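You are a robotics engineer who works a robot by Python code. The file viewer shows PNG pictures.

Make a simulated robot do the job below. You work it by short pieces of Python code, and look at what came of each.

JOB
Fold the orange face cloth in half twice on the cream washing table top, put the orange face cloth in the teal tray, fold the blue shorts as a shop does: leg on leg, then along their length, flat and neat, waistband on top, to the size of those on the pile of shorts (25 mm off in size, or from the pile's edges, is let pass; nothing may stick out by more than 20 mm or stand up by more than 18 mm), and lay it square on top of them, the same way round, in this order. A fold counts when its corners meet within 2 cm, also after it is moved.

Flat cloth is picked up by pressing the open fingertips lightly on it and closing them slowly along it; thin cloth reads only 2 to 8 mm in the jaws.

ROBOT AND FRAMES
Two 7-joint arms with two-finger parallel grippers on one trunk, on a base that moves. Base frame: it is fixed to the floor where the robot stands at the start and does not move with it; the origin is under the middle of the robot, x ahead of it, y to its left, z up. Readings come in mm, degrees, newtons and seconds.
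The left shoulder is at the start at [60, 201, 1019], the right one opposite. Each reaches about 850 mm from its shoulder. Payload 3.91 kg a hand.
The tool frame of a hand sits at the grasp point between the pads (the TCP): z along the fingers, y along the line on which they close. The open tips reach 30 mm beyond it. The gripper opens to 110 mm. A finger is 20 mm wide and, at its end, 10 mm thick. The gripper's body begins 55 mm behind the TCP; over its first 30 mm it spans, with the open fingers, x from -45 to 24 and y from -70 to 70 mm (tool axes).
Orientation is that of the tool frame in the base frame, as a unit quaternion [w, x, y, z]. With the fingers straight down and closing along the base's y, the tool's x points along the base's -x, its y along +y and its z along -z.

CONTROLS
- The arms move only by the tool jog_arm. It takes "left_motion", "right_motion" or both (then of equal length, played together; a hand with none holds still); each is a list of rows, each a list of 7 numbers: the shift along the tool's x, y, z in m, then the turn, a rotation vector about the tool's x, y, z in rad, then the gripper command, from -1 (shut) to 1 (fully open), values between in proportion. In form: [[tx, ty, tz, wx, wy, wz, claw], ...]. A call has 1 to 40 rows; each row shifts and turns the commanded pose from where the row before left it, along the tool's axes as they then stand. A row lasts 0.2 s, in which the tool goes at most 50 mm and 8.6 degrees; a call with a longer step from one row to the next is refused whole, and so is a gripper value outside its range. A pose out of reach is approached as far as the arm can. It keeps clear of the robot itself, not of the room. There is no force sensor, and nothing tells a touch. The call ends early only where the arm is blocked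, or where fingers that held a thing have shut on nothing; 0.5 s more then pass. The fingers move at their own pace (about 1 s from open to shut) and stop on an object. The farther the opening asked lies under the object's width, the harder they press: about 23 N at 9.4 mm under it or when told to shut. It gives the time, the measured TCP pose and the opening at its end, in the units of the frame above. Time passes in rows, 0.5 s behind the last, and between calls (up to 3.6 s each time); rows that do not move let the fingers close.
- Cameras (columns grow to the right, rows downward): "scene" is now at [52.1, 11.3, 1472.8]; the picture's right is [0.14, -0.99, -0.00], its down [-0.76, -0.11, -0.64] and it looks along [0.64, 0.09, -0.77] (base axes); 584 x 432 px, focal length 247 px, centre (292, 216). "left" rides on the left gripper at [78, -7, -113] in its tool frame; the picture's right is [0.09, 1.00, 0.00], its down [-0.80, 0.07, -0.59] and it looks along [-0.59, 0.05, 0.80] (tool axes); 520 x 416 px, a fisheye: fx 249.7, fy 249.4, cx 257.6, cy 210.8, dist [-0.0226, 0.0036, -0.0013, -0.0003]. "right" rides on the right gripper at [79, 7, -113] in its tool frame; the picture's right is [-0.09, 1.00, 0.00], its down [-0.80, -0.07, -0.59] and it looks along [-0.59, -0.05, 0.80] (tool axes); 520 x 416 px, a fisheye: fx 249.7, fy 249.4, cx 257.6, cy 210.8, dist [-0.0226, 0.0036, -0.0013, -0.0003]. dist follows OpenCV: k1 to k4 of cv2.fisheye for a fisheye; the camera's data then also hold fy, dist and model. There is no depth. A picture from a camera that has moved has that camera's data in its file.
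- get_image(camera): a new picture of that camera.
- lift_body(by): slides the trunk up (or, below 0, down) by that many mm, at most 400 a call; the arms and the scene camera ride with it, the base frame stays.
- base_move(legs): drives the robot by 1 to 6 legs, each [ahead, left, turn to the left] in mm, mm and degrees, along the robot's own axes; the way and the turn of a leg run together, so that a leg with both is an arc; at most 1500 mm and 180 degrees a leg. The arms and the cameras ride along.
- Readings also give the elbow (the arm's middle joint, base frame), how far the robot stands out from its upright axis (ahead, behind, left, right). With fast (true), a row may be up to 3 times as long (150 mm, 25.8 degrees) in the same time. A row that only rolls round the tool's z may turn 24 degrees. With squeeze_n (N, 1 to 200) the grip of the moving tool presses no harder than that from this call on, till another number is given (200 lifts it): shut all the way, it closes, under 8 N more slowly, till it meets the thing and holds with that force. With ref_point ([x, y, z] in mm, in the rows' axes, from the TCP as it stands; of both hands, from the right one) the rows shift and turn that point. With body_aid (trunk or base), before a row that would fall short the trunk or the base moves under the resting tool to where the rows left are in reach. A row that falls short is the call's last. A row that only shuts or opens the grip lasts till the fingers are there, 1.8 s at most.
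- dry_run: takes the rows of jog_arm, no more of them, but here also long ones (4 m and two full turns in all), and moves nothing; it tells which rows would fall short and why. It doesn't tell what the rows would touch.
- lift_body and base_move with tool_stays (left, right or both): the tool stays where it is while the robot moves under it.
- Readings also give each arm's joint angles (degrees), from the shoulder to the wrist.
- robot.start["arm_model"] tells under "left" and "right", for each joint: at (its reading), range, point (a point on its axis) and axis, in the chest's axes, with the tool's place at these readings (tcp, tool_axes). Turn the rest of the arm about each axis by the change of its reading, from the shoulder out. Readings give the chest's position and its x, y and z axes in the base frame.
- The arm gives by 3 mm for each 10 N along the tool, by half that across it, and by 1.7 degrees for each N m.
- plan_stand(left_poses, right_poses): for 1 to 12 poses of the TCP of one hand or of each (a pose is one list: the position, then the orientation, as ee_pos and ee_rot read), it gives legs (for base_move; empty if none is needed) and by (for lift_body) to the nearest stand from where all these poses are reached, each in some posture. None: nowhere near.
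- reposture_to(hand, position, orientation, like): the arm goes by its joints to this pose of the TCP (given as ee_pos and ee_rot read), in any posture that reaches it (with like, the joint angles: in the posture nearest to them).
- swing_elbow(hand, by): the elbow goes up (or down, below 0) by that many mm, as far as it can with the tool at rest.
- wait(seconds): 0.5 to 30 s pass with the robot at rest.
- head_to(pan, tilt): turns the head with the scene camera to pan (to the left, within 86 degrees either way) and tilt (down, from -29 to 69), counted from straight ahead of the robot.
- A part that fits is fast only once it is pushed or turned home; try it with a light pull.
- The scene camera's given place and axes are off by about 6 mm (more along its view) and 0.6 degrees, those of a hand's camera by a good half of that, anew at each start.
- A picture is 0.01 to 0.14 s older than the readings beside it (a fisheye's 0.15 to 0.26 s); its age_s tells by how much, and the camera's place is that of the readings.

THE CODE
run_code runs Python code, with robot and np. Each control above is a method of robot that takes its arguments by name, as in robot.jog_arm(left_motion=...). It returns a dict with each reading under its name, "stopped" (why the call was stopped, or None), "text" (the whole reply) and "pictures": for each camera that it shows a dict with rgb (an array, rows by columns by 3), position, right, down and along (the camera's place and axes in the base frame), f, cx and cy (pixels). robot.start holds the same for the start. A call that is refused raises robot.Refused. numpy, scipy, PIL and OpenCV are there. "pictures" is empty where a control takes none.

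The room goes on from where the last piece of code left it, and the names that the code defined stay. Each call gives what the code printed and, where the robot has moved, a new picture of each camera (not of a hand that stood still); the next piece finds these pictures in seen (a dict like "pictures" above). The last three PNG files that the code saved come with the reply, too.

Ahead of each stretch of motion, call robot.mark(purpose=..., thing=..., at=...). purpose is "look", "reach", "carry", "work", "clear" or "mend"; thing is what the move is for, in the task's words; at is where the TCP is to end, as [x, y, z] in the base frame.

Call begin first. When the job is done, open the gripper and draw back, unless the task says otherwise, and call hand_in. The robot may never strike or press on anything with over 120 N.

Request:
begin()

```text
The code runs in /workdir/runs/start0.
t: 0.0
left_ee_pos: [395.6, 204.7, 1068.4]
left_ee_rot: [-0.001, 0.0, 1.0, 0.0]
left_gripper_width: 110.0
left_joint angles: [-11.5, 8.0, 3.0, 99.5, -20.2, 78.5, 19.6]
left_elbow: [106.0, 307.0, 1336.0]
right_ee_pos: [410.8, -172.1, 1080.5]
right_ee_rot: [-0.001, 0.0, 1.0, 0.0]
right_gripper_width: 110.0
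right_joint angles: [-11.4, 12.1, 8.8, 94.7, -20.9, 81.2, 24.8]
right_elbow: [129.0, -302.0, 1334.0]
trunk travel left (down, up): [-463.0, 127.0]
robot x, y, heading: [2.7, -1.3, 0.1]
stands out: [460.0, 290.0, 380.0, 370.0]
chest position: [1.4, 0.1, 1018.6]
chest axes: [[1.0, 0.0, -0.0014], [0.0, 1.0, -0.0001], [0.0014, 0.0001, 1.0]]
head pan, tilt: [8.0, 49.9]
at 0 s; pictures: scene, right, left
```

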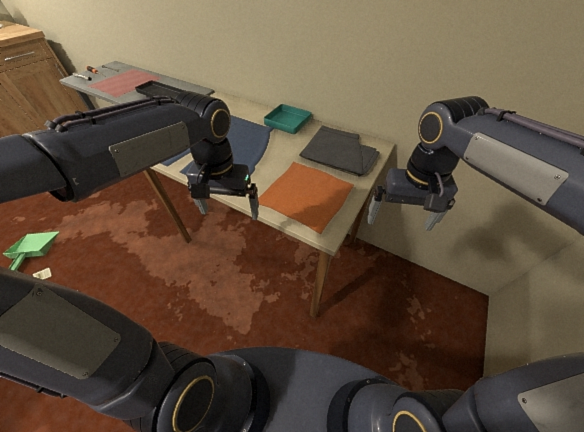

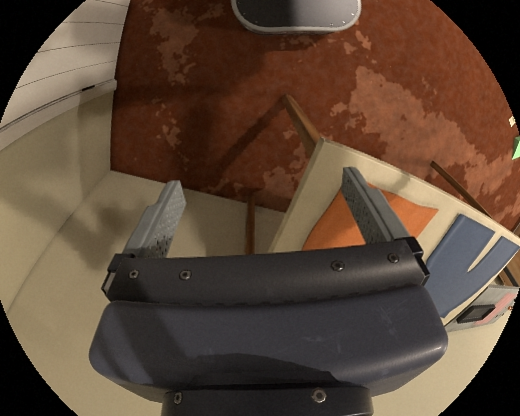

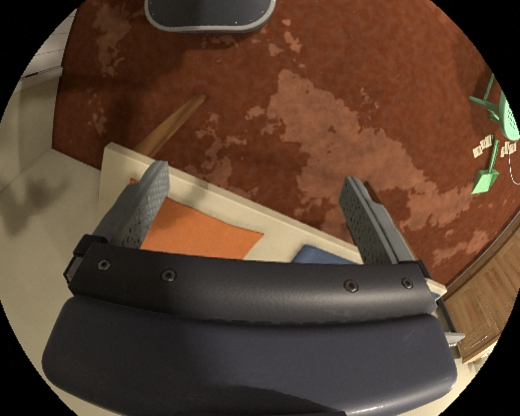

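```python
import pprint, os
from PIL import Image
s=robot.start
for k,v in s.items():
    if k=='pictures': 
        for c,p in v.items(): print(c,{kk:(vv if kk!='rgb' else vv.shape) for kk,vv in p.items()})
    elif k!='text': print(k, v)
def up(p,name,k=2,box=None):
    im=Image.fromarray(np.asarray(p['rgb'] if isinstance(p,dict) else p).astype('uint8'))
    if box: im=im.crop(box)
    im=im.resize((int(im.width*k),int(im.height*k)),Image.BICUBIC); im.save(name)
up(s['pictures']['scene'],'a.png',3,(40,40,440,340))
up(s['pictures']['right'],'b.png',2)
print(os.getcwd(), os.listdir('.'))
print([a for a in dir(robot) if not a.startswith('_')])
```

```text
stopped None
t 0.0
left_ee_pos [395.6, 204.7, 1068.4]
left_ee_rot [-0.001, 0.0, 1.0, 0.0]
left_gripper_width 110.0
left_joint angles [-11.5, 8.0, 3.0, 99.5, -20.2, 78.5, 19.6]
left_elbow [106.0, 307.0, 1336.0]
right_ee_pos [410.8, -172.1, 1080.5]
right_ee_rot [-0.001, 0.0, 1.0, 0.0]
right_gripper_width 110.0
right_joint angles [-11.4, 12.1, 8.8, 94.7, -20.9, 81.2, 24.8]
right_elbow [129.0, -302.0, 1334.0]
trunk travel left (down, up) [-463.0, 127.0]
robot x, y, heading [2.7, -1.3, 0.1]
stands out [460.0, 290.0, 380.0, 370.0]
chest position [1.4, 0.1, 1018.6]
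chest axes [[1.0, 0.0, -0.0014], [0.0, 1.0, -0.0001], [0.0014, 0.0001, 1.0]]
head pan, tilt [8.0, 49.9]
scene {'position': array([  52.1,   11.3, 1472.8]), 'right': array([ 1.390e-01, -9.903e-01, -1.000e-04]), 'down': array([-0.7589, -0.1064, -0.6424]), 'along': array([ 0.6362,  0.0894, -0.7664]), 'f': 246.7, 'cx': 292.0, 'cy': 216.0, 'age_s': 0.041, 'rgb': (432, 584, 3)}
right {'position': array([ 332.9, -164.4, 1193.4]), 'right': array([ 0.0893,  0.996 , -0.0012]), 'down': array([ 0.8013, -0.0711,  0.5941]), 'along': array([ 0.5917, -0.054 , -0.8044]), 'f': 249.7, 'cx': 257.6, 'cy': 210.8, 'fy': 249.4, 'dist': array([-0.0226,  0.0036, -0.0013, -0.0003]), 'model': 'fisheye', 'age_s': 0.165, 'rgb': (416, 520, 3)}
left {'position': array([ 317.1,  198.2, 1181.9]), 'right': array([-8.620e-02,  9.963e-01, -9.000e-04]), 'down': array([0.8017, 0.0699, 0.5937]), 'along': array([ 0.5916,  0.0505, -0.8047]), 'f': 249.7, 'cx': 257.6, 'cy': 210.8, 'fy': 249.4, 'dist': array([-0.0226,  0.0036, -0.0013, -0.0003]), 'model': 'fisheye', 'age_s': 0.255, 'rgb': (416, 520, 3)}
arm_model {'left': {'at': [-11.52, 8.01, 3.0, 99.47, -20.24, 78.5, 19.6], 'range': [[-129.0, 129.0], [-84.0, 118.0], [-147.0, 147.0], [2.0, 152.0], [-164.0, 164.0], [-115.0, 115.0], [-172.0, 172.0]], 'point': [[58.8, 146.2, -150.9], [58.6, 201.3, 0.3], [72.3, 233.1, 95.6], [104.2, 307.3, 318.0], [196.4, 274.4, 298.3], [392.3, 204.6, 256.2], [392.4, 204.6, 186.2]], 'axis': [[-0.0013, 0.3428, 0.9394], [0.2002, 0.9205, -0.3356], [-0.1351, -0.3134, -0.94], [0.2507, 0.907, -0.3384], [-0.9233, 0.3291, 0.1981], [0.3359, 0.9419, 0.0007], [-0.0015, -0.0002, 1.0]], 'slides': [False, False, False, False, False, False, False], 'tcp': [392.6, 204.6, 51.2], 'tool_axes': [[-1.0, 0.0004, -0.0015], [0.0004, 1.0, 0.0002], [0.0015, 0.0002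, -1.0]]}, 'right': {'at': [-11.43, 12.08, 8.8, 94.68, -20.87, 81.19, 24.8], 'range': [[-129.0, 129.0], [-84.0, 118.0], [-147.0, 147.0], [2.0, 152.0], [-164.0, 164.0], [-115.0, 115.0], [-172.0, 172.0]], 'point': [[58.8, -146.3, -150.9], [58.6, -201.5, 0.3], [79.2, -231.5, 94.9], [127.4, -301.7, 315.7], [217.0, -260.3, 300.5], [407.4, -172.3, 268.4], [407.5, -172.3, 198.3]], 'axis': [[0.0013, 0.343, -0.9394], [-0.1987, 0.9207, 0.3359], [0.2038, -0.2964, 0.9331], [-0.3431, 0.871, 0.3516], [0.8973, 0.4146, -0.1517], [-0.4196, 0.9077, -0.0006], [0.0017, 0.0001, -1.0]], 'slides': [False, False, False, False, False, False, False], 'tcp': [407.7, -172.3, 63.3], 'tool_axes': [[-1.0, -0.0001, -0.0017], [-0.0001, 1.0, 0.0001], [0.0017, 0.0001, -1.0]]}}
/workdir/runs/start0 ['now.json', '.link', '.new', 'a.png', '.mark', '.shown', 'printed.txt', 'pics', 'b.png']
['Refused', 'start']
at 0 s; pictures: a.png, b.png
```

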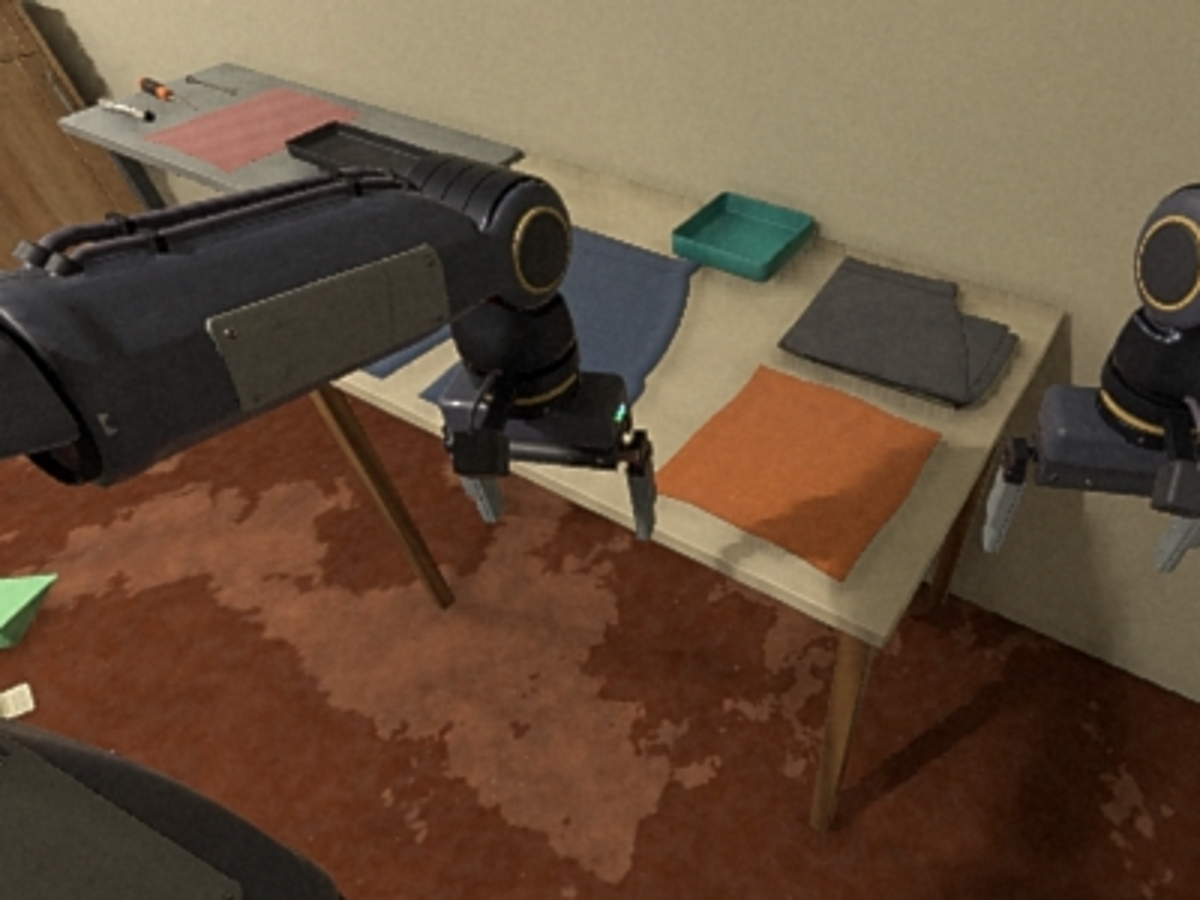

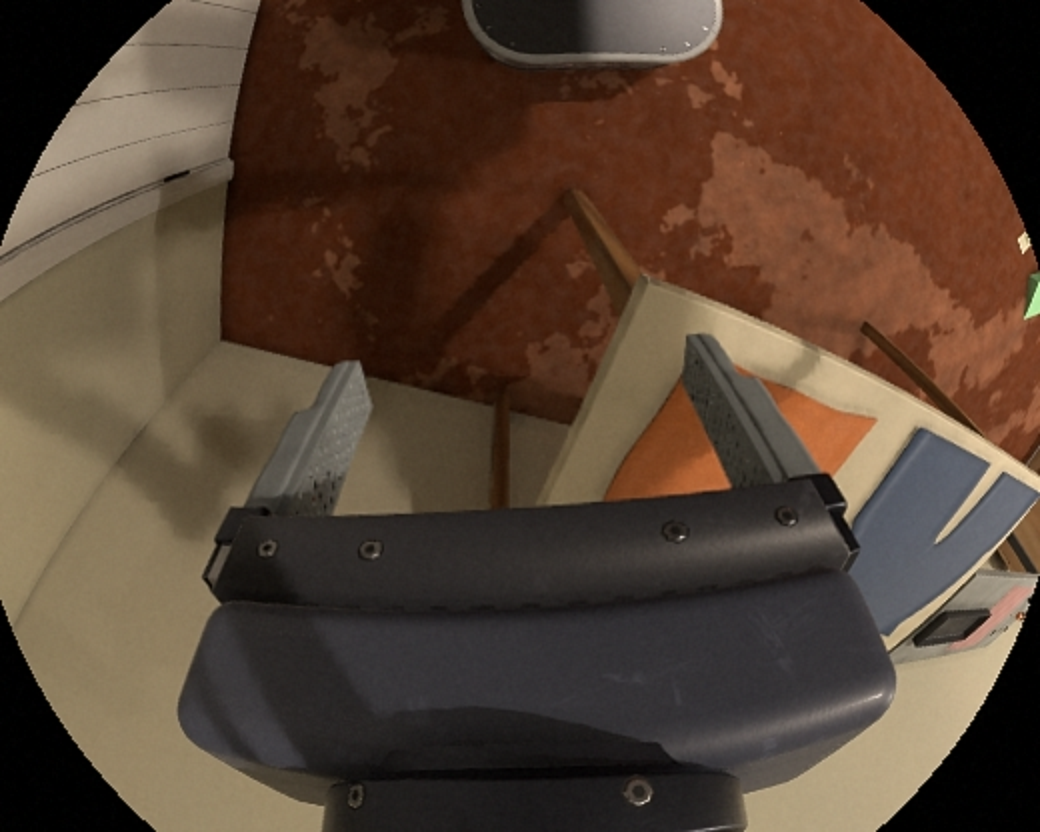

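```python
import cv2
from scipy.spatial.transform import Rotation as R, Slerp
np.set_printoptions(precision=1,suppress=True,linewidth=150)
def ray(p,u,v):
    if p.get('model')=='fisheye':
        x=(u-p['cx'])/p['f']; y=(v-p['cy'])/p['fy']; td=np.hypot(x,y); k=p['dist']; t=td
        for _ in range(20): t=td/(1+k[0]*t**2+k[1]*t**4+k[2]*t**6+k[3]*t**8)
        d=np.array([x/td*np.sin(t),y/td*np.sin(t),np.cos(t)])
    else: d=np.array([(u-p['cx'])/p['f'],(v-p['cy'])/p['f'],1])
    d=d[0]*np.array(p['right'])+d[1]*np.array(p['down'])+d[2]*np.array(p['along'])
    return np.array(p['position'],float),d/np.linalg.norm(d)
def proj(p,X):
    X=np.asarray(X,float)-p['position']
    x=X@np.array(p['right']);y=X@np.array(p['down']);z=X@np.array(p['along'])
    if p.get('model')=='fisheye':
        r=np.hypot(x,y)+1e-9; t=np.arctan2(r,z);k=p['dist']; td=t*(1+k[0]*t**2+k[1]*t**4+k[2]*t**6+k[3]*t**8)
        return np.stack([p['cx']+p['f']*td*x/r,p['cy']+p['fy']*td*y/r],-1)
    return np.stack([p['cx']+p['f']*x/z,p['cy']+p['f']*y/z],-1)
def onz(p,u,v,z):
    o,d=ray(p,u,v); return o+d*(z-o[2])/d[2]
def tri(*obs):
    A=np.zeros((3,3));b=np.zeros(3);rs=[ray(*o) for o in obs]
    for o,d in rs: M=np.eye(3)-np.outer(d,d);A+=M;b+=M@o
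    X=np.linalg.solve(A,b); return X,[round(float(np.linalg.norm(np.cross(X-o,d))),1) for o,d in rs]
P0=s['pictures']
print(tri((P0['scene'],333.3,253.5),(P0['right'],322.5,139),(P0['left'],106,145)))
print(tri((P0['scene'],258.5,203),(P0['right'],438,209.5),(P0['left'],264,233.5)))
print(tri((P0['scene'],320.5,233),(P0['left'],131,178.5)))
up(P0['left'],'a.png',4,(80,120,380,300))
up(P0['right'],'b.png',5,(290,120,520,330))
```

```text
(array([475.7, -65.8, 801.6]), [5.2, 5.7, 4.8])
(array([649.1, 231. , 807.6]), [11.0, 3.2, 8.5])
(array([532.4, -14.3, 820.7]), [1.9, 1.9])
at 0 s; pictures: a.png, b.png
```

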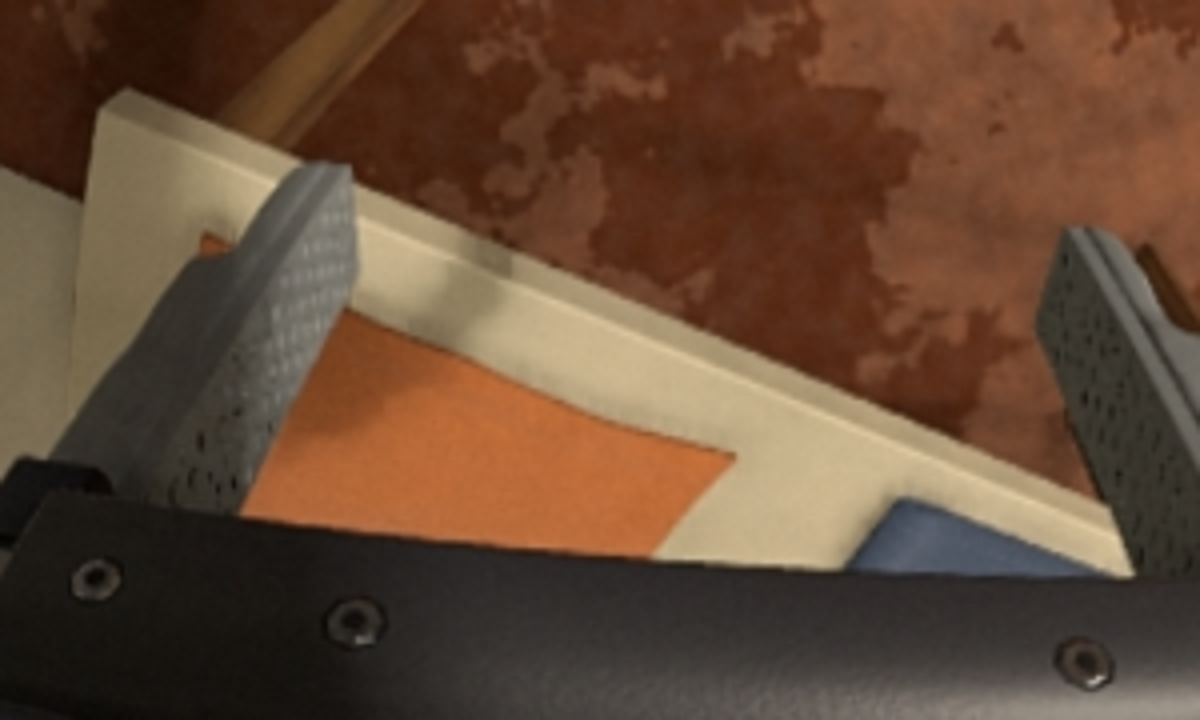

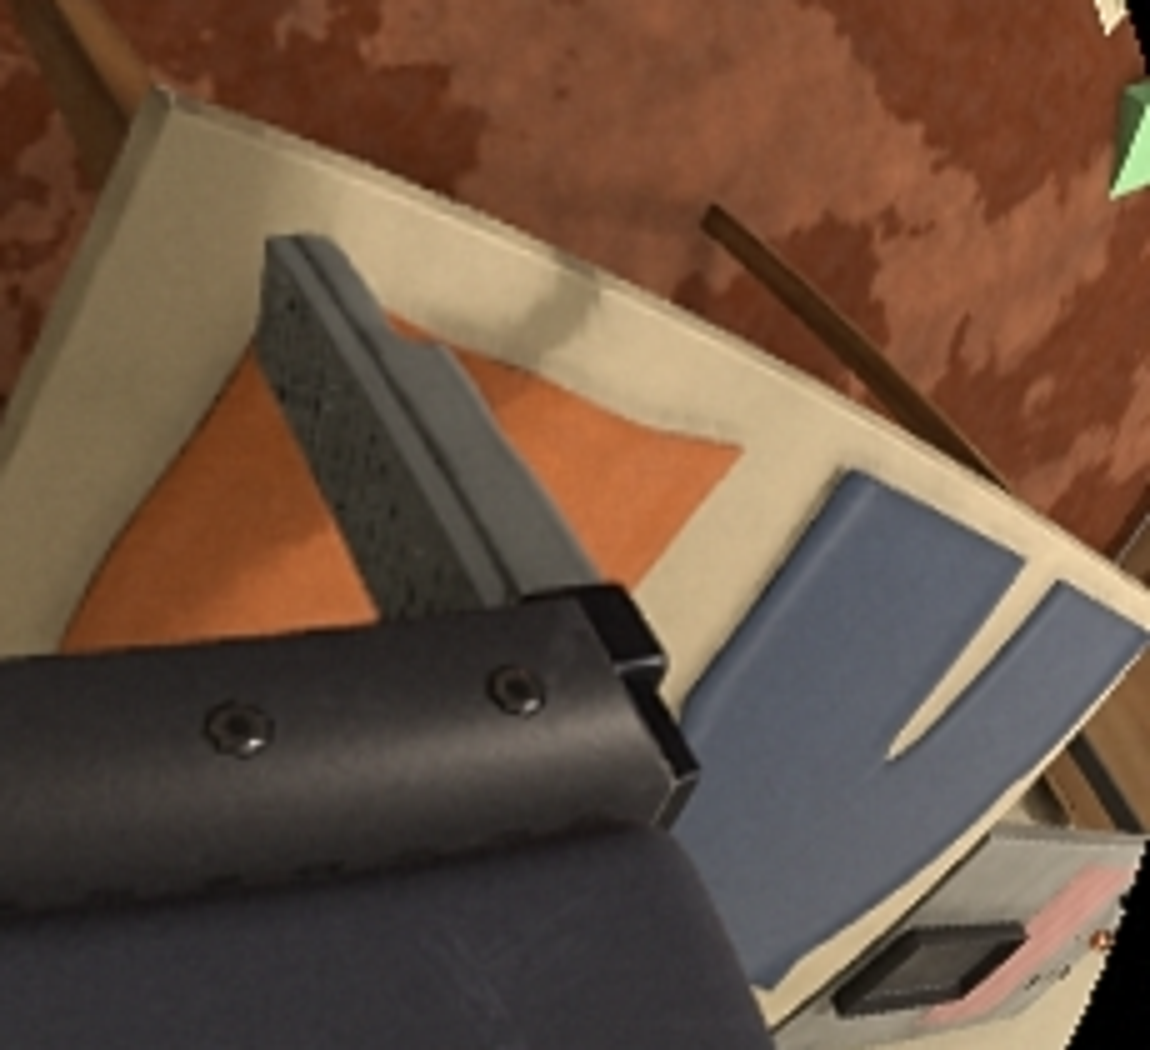

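```python
print(tri((P0['scene'],334,252.7),(P0['right'],290+172/5,120+98/5),(P0['left'],80+99/4,120+112/4)))
print(tri((P0['right'],290+742/5,120+449/5),(P0['left'],80+737/4,120+455/4)))
print(tri((P0['right'],290+845/5,120+469/5),(P0['left'],80+898/4,120+497/4)))
def ortho(p,z,x0,x1,y0,y1,k=1.0,T=None,grid=50,name=None):
    # picture: up = +x, left = +y (optionally in frame T=(origin,angle))
    H=int((x1-x0)*k);W=int((y1-y0)*k)
    xs=x1-(np.arange(H)+.5)/k; ys=y1-(np.arange(W)+.5)/k
    X,Y=np.meshgrid(xs,ys,indexing='ij')
    if T is not None:
        o,a=T;c,s_=np.cos(a),np.sin(a); X,Y=o[0]+c*X-s_*Y,o[1]+s_*X+c*Y
    Q=np.stack([X,Y,np.full_like(X,z)],-1)
    uv=proj(p,Q).astype('float32')-0.5
    im=cv2.remap(np.ascontiguousarray(p['rgb']).astype('uint8'),uv[...,0],uv[...,1],cv2.INTER_CUBIC)
    if grid:
        ov=im.copy()
        for x in np.arange(np.ceil(x0/grid)*grid,x1,grid):
            r=int((x1-x)*k); cv2.line(ov,(0,r),(W,r),(255,255,255),1)
        for y in np.arange(np.ceil(y0/grid)*grid,y1,grid):
            c_=int((y1-y)*k); cv2.line(ov,(c_,0),(c_,H),(255,255,255),1)
        im=cv2.addWeighted(im,.78,ov,.22,0)
        for x in np.arange(np.ceil(x0/grid)*grid,x1,grid): cv2.putText(im,str(int(x)),(2,int((x1-x)*k)-2),0,.4,(255,255,0),1)
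        for y in np.arange(np.ceil(y0/grid)*grid,y1,grid): cv2.putText(im,str(int(y)),(int((y1-y)*k)+2,12),0,.4,(255,255,0),1)
    if name: Image.fromarray(im).save(name)
    return im
ortho(P0['scene'],808,300,1600,-450,1100,.8,grid=100,name='a.png');
ortho(P0['right'],808,300,1600,-450,1100,.8,grid=100,name='b.png');
```

```text
(array([476.1, -65.4, 808.1]), [3.8, 3.7, 2.5])
(array([653.3, 240.5, 803.7]), [1.2, 1.2])
(array([675.6, 329.5, 803.2]), [0.2, 0.2])
at 0 s; pictures: a.png, b.png
```

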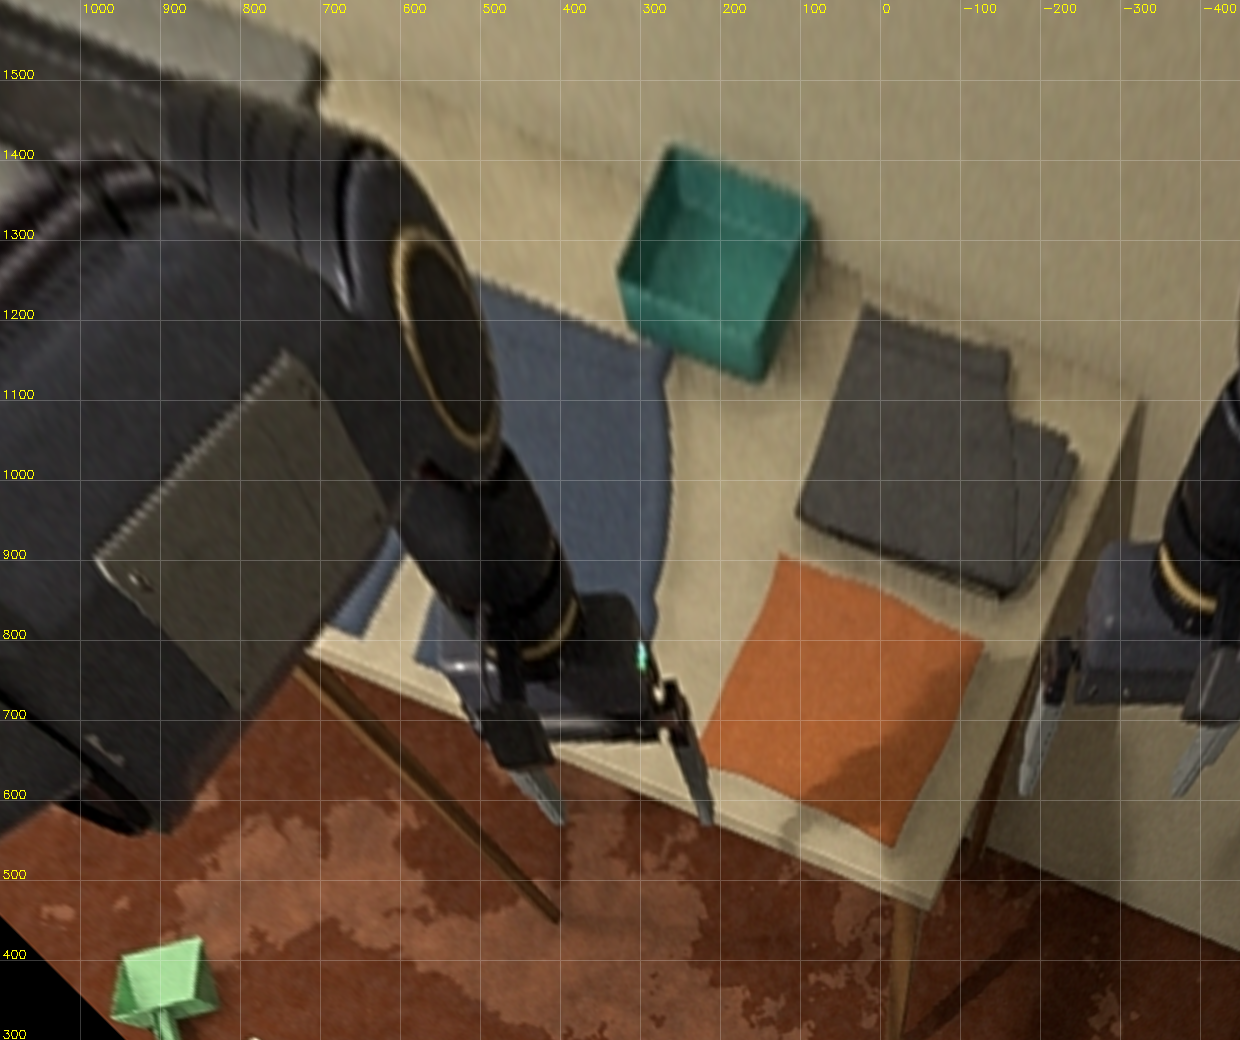

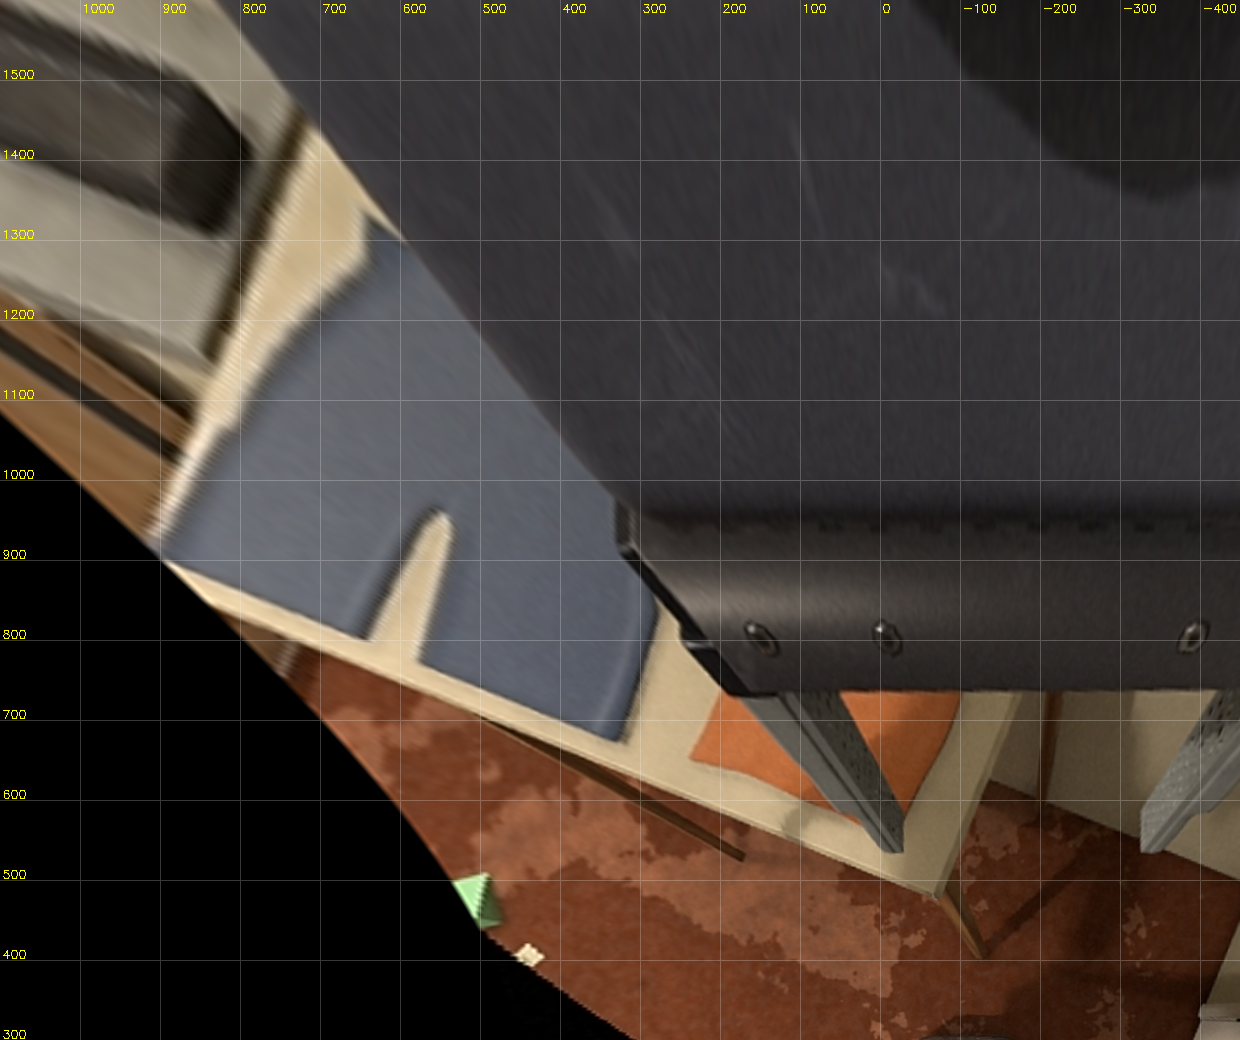

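```python
ZT=806
TO=np.array([476.,-66.]); TA=np.radians(-21.7)
def W(u,v,z=None):
    c,s_=np.cos(TA),np.sin(TA); p=[TO[0]+c*u-s_*v,TO[1]+s_*u+c*v]
    return np.array(p+([z] if z is not None else []))
def Tt(X):
    c,s_=np.cos(TA),np.sin(TA); d=np.asarray(X)[:2]-TO
    return np.array([c*d[0]+s_*d[1],-s_*d[0]+c*d[1]]+list(np.asarray(X)[2:]))
for nm,c,u,v in [('leg',"scene",314,316),('leg','right',286,95),('leg','left',204,96),('legL','scene',189,241),('legL','right',432,162),('corner','scene',489,294),('corner','right',111,170),('legB','right',251,192),('wallR','right',115,90)]:
    X=onz(P0[c],u,v,0); print(nm,c,X,Tt(X))
for nm,c,u,v in [('edge','scene',334,252.7),('edge','scene',150.5,167),('edge','right',324.4,139.6),('edge','right',519,236),('edge','left',104.8,148),('edge','left',357,252),('far','scene',395.5,144.5),('farL','scene',214,92)]:
    X=onz(P0[c],u,v,ZT); print(nm,c,X,Tt(X))
up(P0['right'],'a.png',5,(200,0,400,70)); up(P0['left'],'b.png',5,(110,0,310,70))
print(tri((P0['right'],342,26),(P0['left'],255,26)))
def quat(M):
    q=R.from_matrix(M).as_quat(); return [q[3],q[0],q[1],q[2]]
def ori(yaw=0,pitch=0,roll=0):
    # table frame: yaw about z; pitch>0 tips the fingers forward (away from camera side); roll>0 tips fingers to the left
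    M0=np.diag([-1.,1,-1])
    return R.from_euler('z',TA+np.radians(yaw)).as_matrix()@R.from_euler('y',-np.radians(pitch)).as_matrix()@R.from_euler('x',np.radians(roll)).as_matrix()@M0
for u in [400,500,600,650]:
    for pit in [0,45]:
        r=robot.plan_stand(left_poses=[list(W(u,750,840))+quat(ori(0,pit))],right_poses=[list(W(u,450,840))+quat(ori(0,pit))])
        print(u,pit,r['text'])
```

```text
leg scene [541.2 -49.    0. ] [54.3 39.9  0. ]
leg right [545.7 -50.5   0. ] [59.1 40.2  0. ]
leg left [536.  -37.9   0. ] [45.4 48.3  0. ]
legL scene [940.  882.9  -0. ] [  80.3 1053.3   -0. ]
legL right [928.8 875.7   0. ] [  72.5 1042.4    0. ]
corner scene [  822.6 -1105.2     0. ] [ 706.3 -837.4    0. ]
corner right [  827.  -1099.1     0. ] [ 708.1 -830.1    0. ]
legB right [1076.  -269.8    0. ] [632.8  32.5   0. ]
wallR right [ 370.3 -910.2    0. ] [ 214.  -823.5    0. ]
edge scene [475.2 -62.2 806. ] [ -2.1   3.2 806. ]
edge scene [790.4 719.6 806. ] [  1.6 846.2 806. ]
edge right [480.5 -66.2 806. ] [  4.2   1.5 806. ]
edge right [830.8 818.7 806. ] [  2.6 953.2 806. ]
edge left [475.4 -68.7 806. ] [  0.5  -2.7 806. ]
edge left [691.3 460.3 806. ] [  5.4 568.6 806. ]
far scene [1103. -328.  806.] [679.4 -11.6 806. ]
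farL scene [1516.1  696.9  806. ] [ 684.3 1093.4  806. ]
(array([209.1, 177.6, 170. ]), [6.7, 6.7])
400 0 legs: [[600.0, 300.0, 0.0]]
by: 100.0
400 45 legs: [[450.0, 300.0, 0.0]]
by: -100.0
500 0 legs: [[675.0, 300.0, 0.0]]
by: 100.0
500 45 legs: [[525.0, 300.0, 0.0]]
by: -100.0
600 0 legs: [[750.0, 450.0, 0.0], [0.0, 0.0, -15.0]]
by: 100.0
600 45 legs: [[600.0, 300.0, 0.0]]
by: -100.0
650 0 legs: [[750.0, 450.0, 0.0], [0.0, 0.0, -15.0]]
by: 100.0
650 45 legs: [[675.0, 300.0, 0.0]]
by: 100.0
at 0 s; pictures: scene, a.png, b.png
```

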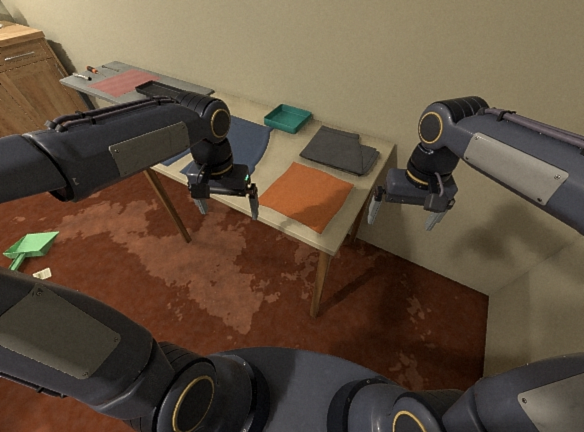

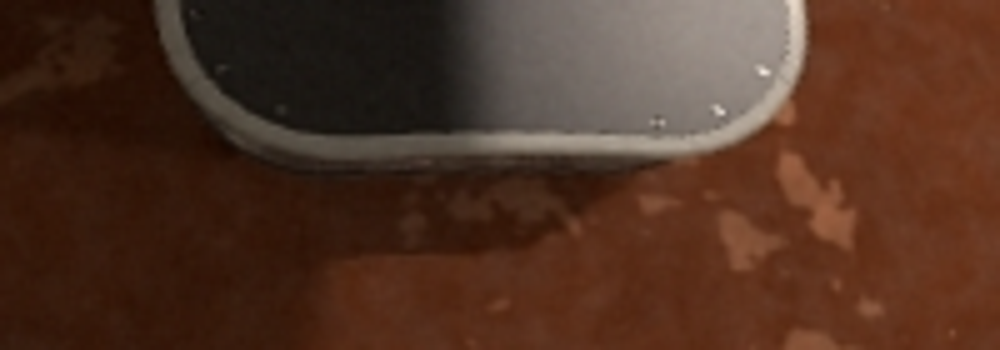

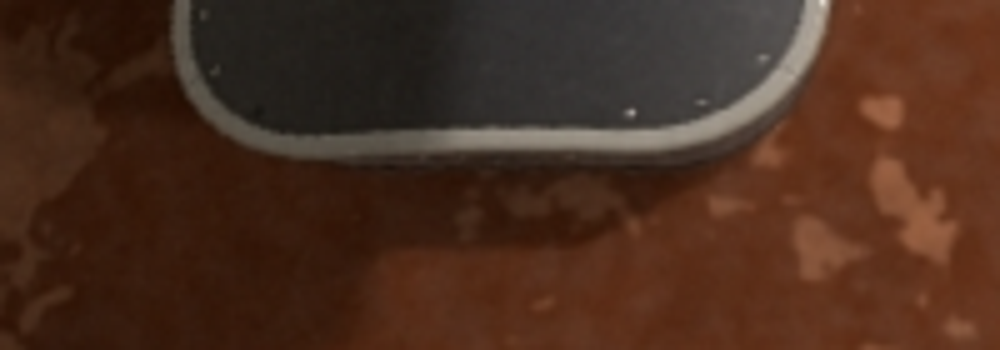

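```python
X,e=tri((P0['right'],200+658/5,121/5),(P0['left'],110+630/5,112/5));print(X,e)
X2,e=tri((P0['right'],200+281/5,109/5),(P0['left'],110+258/5,111/5));print(X2,e)
zb=X[2]
for u,v in [(500,165),(805,20),(160,20),(740,130)]: print(onz(P0['right'],200+u/5,v/5,zb))
for u,v in [(500,160),(828,5),(172,20)]: print(onz(P0['left'],110+u/5,v/5,zb))
for z in [1100,1050,1000,900]: print(onz(P0['scene'],300,349,z))
print(Tt([600,300]),Tt([750,450]),Tt([675,300]),Tt([0,0]))
```

```text
[210.7 112.1 247.5] [9.7, 9.7]
[ 199.2 -159.2  254.8] [9.7, 9.7]
[259.7  -7.9 247.5]
[121.8 234.2 247.5]
[ 125.7 -236.7  247.5]
[222.5 175.3 247.5]
[240.   22.9 247.5]
[103.7 241.1 247.5]
[  99.9 -238.1  247.5]
[ 129.7   11.3 1100. ]
[ 140.1   11.3 1050. ]
[ 150.5   11.3 1000. ]
[171.3  11.3 900. ]
[-20.1 385.9] [ 63.8 580.7] [ 49.6 413.6] [-466.7 -114.7]
at 0 s; pictures: none, as the robot has not moved
```

```python
from scipy.optimize import least_squares
AM=s['arm_model']
def fk(h,q):
    m=AM[h];Rm=np.eye(3);t=np.zeros(3);pts=[]
    for i in range(7):
        a=np.array(m['axis'][i]);a/=np.linalg.norm(a);p=np.array(m['point'][i])
        pts.append(Rm@p+t)
        Ri=R.from_rotvec(a*np.radians(q[i]-m['at'][i])).as_matrix()
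        t=t+Rm@(p-Ri@p);Rm=Rm@Ri
    return Rm@np.array(m['tcp'])+t,Rm@np.array(m['tool_axes']).T,np.array(pts)
def ik(h,p,M,q0,w=0.02):
    rg=np.array(AM[h]['range']);q0=np.clip(np.array(q0,float),rg[:,0]+3.1,rg[:,1]-3.1)
    def f(q):
        pp,MM,_=fk(h,q)
        return np.r_[pp-p,R.from_matrix(MM@M.T).as_rotvec()*300,w*(q-q0)]
    r=least_squares(f,q0,bounds=(rg[:,0]+3,rg[:,1]-3),max_nfev=60)
    return r.x,np.linalg.norm(r.fun[:6])
def test(h,stand,poses,q0=None,pr=True):
    # stand=(u,v,chest z); poses = (u,v,z,yaw,pitch,roll)
    q=q0 if q0 is not None else AM[h]['at']
    Rz=R.from_euler('z',-TA).as_matrix()
    for P in poses:
        p=np.array(P[:3],float)-np.array(stand);M=Rz@ori(*P[3:])
        q,e=ik(h,p,M,q)
        if pr: print(h,P,'err %.1f'%e,q.round(),'elbow',fk(h,q)[2][3].round())
    return q
for st in [(-250,210,1019),(-250,210,1130),(-300,210,1130)]:
    print(st)
    test('right',st,[(55,80,835,0,0),(55,80,830,0,30),(55,80,826,0,45),(190,80,960,0,0),(320,80,835,0,-15),(320,80,835,0,-30),(320,80,830,0,-45)])
```

```text
(-250, 210, 1019)
right (55, 80, 835, 0, 0) err 0.0 [-20.  30.  -4. 134. -39.  28.  53.] elbow [ 216. -247.  296.]
right (55, 80, 830, 0, 30) err 12.2 [ -12.   37.   13.  149. -124.   44.  142.] elbow [ 256. -256.  269.]
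right (55, 80, 826, 0, 45) err 38.5 [ -29.   54.    1.  149. -138.   65.  169.] elbow [ 297. -147.  234.]
right (190, 80, 960, 0, 0) err 0.1 [ 19.  36.  50. 101. -47.  73.  49.] elbow [ 244. -355.  237.]
right (320, 80, 835, 0, -15) err 0.0 [ 10.  69.  39.  58. -51.  88.  32.] elbow [ 370. -293.   95.]
right (320, 80, 835, 0, -30) err 0.0 [  5.  79.  39.  36. -48. 107.  23.] elbow [ 390. -249.   50.]
right (320, 80, 830, 0, -45) err 30.5 [ -8.  82. -14.  29.  -0. 112.   8.] elbow [ 390. -174.   61.]
(-250, 210, 1130)
right (55, 80, 835, 0, 0) err 0.0 [-30.  57. -23. 131. -15.   0.  31.] elbow [ 304. -131.  222.]
right (55, 80, 830, 0, 30) err 0.0 [-45.  77. -27. 144.   9. -52.  30.] elbow [291.  -8. 151.]
right (55, 80, 826, 0, 45) err 0.0 [-48.  93. -22. 144.  24. -76.  34.] elbow [283.  41.  71.]
right (190, 80, 960, 0, 0) err 0.0 [-37.  44. -34. 106.   5.  39.   6.] elbow [ 245. -152.  278.]
right (320, 80, 835, 0, -15) err 0.0 [-15.  78. -27.  55.   9.  67.   3.] elbow [ 378. -143.   95.]
right (320, 80, 835, 0, -30) err 0.0 [ -9.  90. -26.  29.  10.  94.   4.] elbow [ 393. -153.   19.]
right (320, 80, 830, 0, -45) err 28.0 [ -3.  99. -15.  12.   0. 112.   7.] elbow [ 392. -168.  -41.]
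(-300, 210, 1130)
right (55, 80, 835, 0, 0) err 0.0 [-24.  56. -19. 122. -25.   9.  37.] elbow [ 314. -161.  218.]
right (55, 80, 830, 0, 30) err 0.0 [-44.  73. -33. 137.   2. -42.  30.] elbow [293. -26. 169.]
right (55, 80, 826, 0, 45) err 0.0 [-46.  87. -29. 139.  17. -66.  32.] elbow [291.  22. 101.]
right (190, 80, 960, 0, 0) err 0.0 [-33.  49. -32.  95.   5.  45.   5.] elbow [ 272. -150.  257.]
right (320, 80, 835, 0, -15) err 0.0 [-10.  87. -27.  31.   9.  80.   4.] elbow [ 391. -152.   35.]
right (320, 80, 835, 0, -30) err 24.1 [ -3.  99. -26.   5.   9. 105.   6.] elbow [ 392. -164.  -43.]
right (320, 80, 830, 0, -45) err 67.3 [ -2. 100. -16.   7.   0. 112.   7.] elbow [ 392. -170.  -48.]
at 0 s; pictures: none, as the robot has not moved
```

```python
ST={}
def upd(r):
    for k in r:
        if k not in('pictures','text'): ST[k]=r[k]
    return r
upd(s)
def legto(u,v,hd=0):
    x,y,h=ST['robot x, y, heading']; h=np.radians(h)
    d=W(u,v)-np.array([x,y]); th=TA+np.radians(hd)-h
    a=h+th/2; k=1/np.sinc(th/2/np.pi)
    return [float(k*(np.cos(a)*d[0]+np.sin(a)*d[1])),float(k*(-np.sin(a)*d[0]+np.cos(a)*d[1])),float(np.degrees(th))]
leg=legto(-275,215);print(leg)
robot.mark(purpose='reach',thing='orange face cloth',at=[float(x) for x in W(130,40,1080)])
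r=upd(robot.base_move(legs=[leg]));print(r['text'])
print(Tt(r['robot x, y, heading'][:2]))
```

```text
[249.15718313832116, 290.0020713509973, -21.799999999999997]
t: 2.5
left_ee_pos: [737.7, 280.9, 1069.0]
left_ee_rot: [-0.001, 0.186, 0.983, 0.0]
left_gripper_width: 110.0
left_joint angles: [-11.6, 7.9, 3.0, 99.5, -20.2, 78.6, 19.6]
left_elbow: [506.0, 482.0, 1336.0]
right_ee_pos: [614.9, -75.4, 1080.9]
right_ee_rot: [-0.001, 0.185, 0.983, 0.0]
right_gripper_width: 110.0
right_joint angles: [-11.5, 12.0, 8.8, 94.7, -20.8, 81.3, 24.8]
right_elbow: [306.0, -94.0, 1334.0]
trunk travel left (down, up): [-463.0, 127.0]
robot x, y, heading: [294.1, 234.4, -21.4]
stands out: [460.0, 290.0, 380.0, 370.0]
chest position: [296.8, 233.5, 1018.6]
chest axes: [[0.9316, -0.3634, -0.001], [0.3634, 0.9316, 0.0003], [0.0008, -0.0006, 1.0]]
head pan, tilt: [8.0, 49.9]
[-280.1  211.9]
at 2 s; pictures: scene, right, left
```

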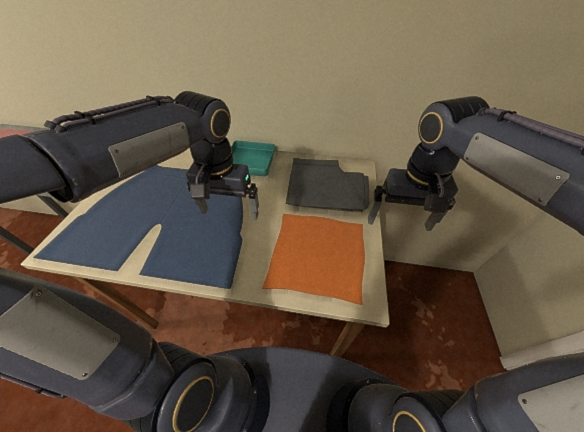

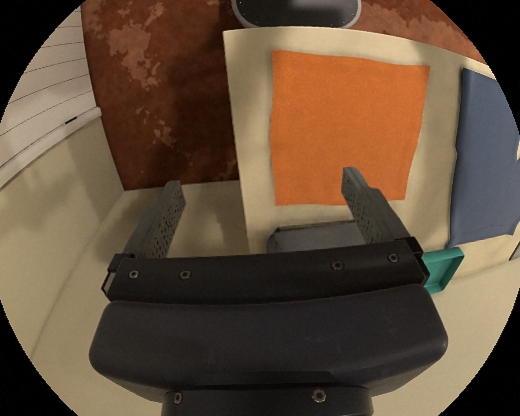

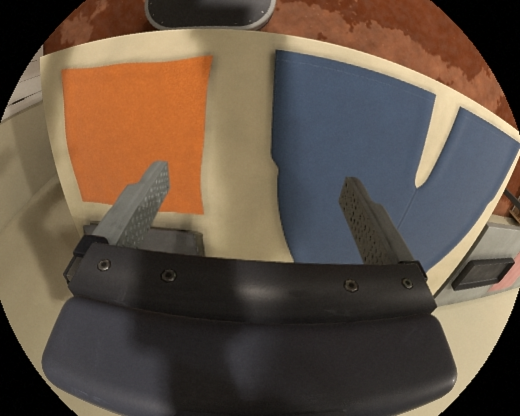

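```python
P1=dict(seen)
def omask(p):
    hsv=cv2.cvtColor(np.ascontiguousarray(p['rgb']).astype('uint8'),cv2.COLOR_RGB2HSV)
    return ((hsv[...,0]>5)&(hsv[...,0]<17)&(hsv[...,1]>140)&(hsv[...,2]>100))
def crops(p,pts,name=None,r=12,k=12):
    out=[]
    for (u,v) in pts:
        u=int(u);v=int(v)
        a=np.pad(p['rgb'],((r,r),(r,r),(0,0)))[v:v+2*r,u:u+2*r]
        im=cv2.resize(a.astype('uint8'),None,fx=k,fy=k,interpolation=cv2.INTER_CUBIC)
        cv2.drawMarker(im,(r*k,r*k),(0,255,0),0,10,1); cv2.putText(im,f'{u},{v}',(3,14),0,.5,(255,255,255),1)
        out.append(im)
    return np.hstack(out)
Image.fromarray(np.vstack([crops(P1['right'],[(272,50),(430,66),(405,200),(276,205)]),crops(P1['left'],[(62,70),(212,56),(203,214),(84,201)]),crops(P1['scene'],[(363,304),(263,288),(283,213),(363,223)])])).save('a.png')
up(P1['scene'],'b.png',6,(220,130,400,230))
```

```text
at 2 s; pictures: a.png, b.png
```

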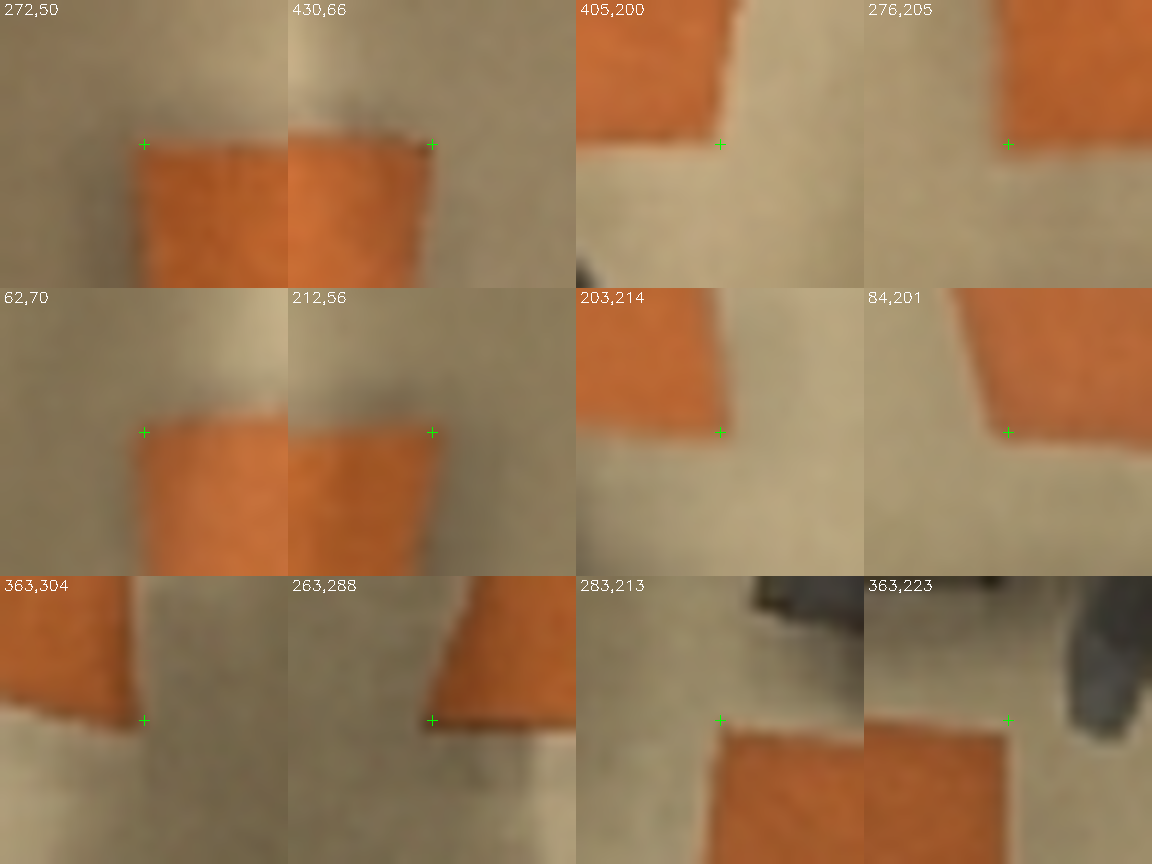

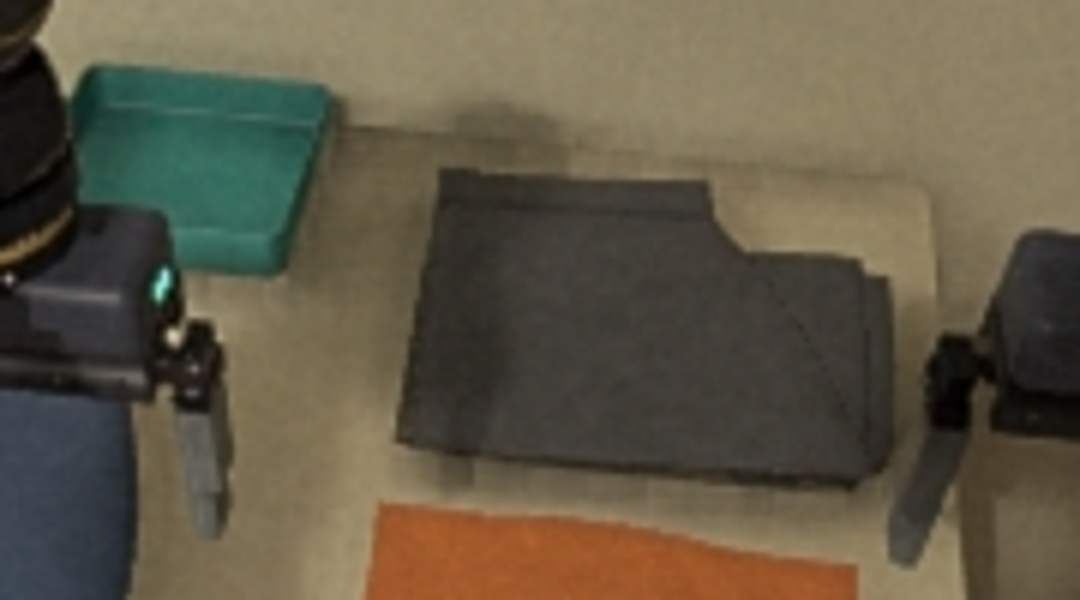

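```python
cr=[(271.2,50.3),(430.2,66),(405,200.2),(275.3,206.3)]
cl=[(61.3,70.3),(213,55.5),(204,215),(83,201.8)]
cs=[(362.8,305),(262,288.8),(283,213.9),(363,224.2)]
for a,b,c in zip(cr,cl,cs):
    X,e=tri((P1['right'],*a),(P1['left'],*b)); X3,e3=tri((P1['right'],*a),(P1['left'],*b),(P1['scene'],*c))
    print(Tt(X),e,Tt(X3),e3,Tt(onz(P1['scene'],*c,X[2])))
def top(p,z,u0,u1,v0,v1,k,name=None,grid=50): return ortho(p,z,u0,u1,v0,v1,k,T=(TO,TA),grid=grid,name=name)
top(P1['scene'],808,-50,760,-50,1150,1.1,'a.png');
top(P1['left'],808,-50,760,-50,1150,1.1,'b.png');
top(P1['right'],808,-50,760,-50,1150,1.1,'c.png');
```

```text
[ 43.3  69.3 814.2] [7.2, 7.2] [ 42.6  69.6 812.6] [7.9, 6.5, 2.2] [ 39.9  71.5 814.2]
[ 48.3 348.2 806.1] [5.6, 5.6] [ 48.3 348.9 806. ] [5.6, 5.6, 1.1] [ 48.4 349.9 806.1]
[330.5 336.6 811.9] [1.9, 1.9] [330. 337. 811.] [2.9, 1.1, 2.0] [326.7 337.2 811.9]
[318.9  60.  818.4] [3.2, 3.2] [318.3  60.5 817.8] [4.1, 2.4, 2.0] [315.5  61.8 818.4]
at 2 s; pictures: a.png, b.png, c.png
```

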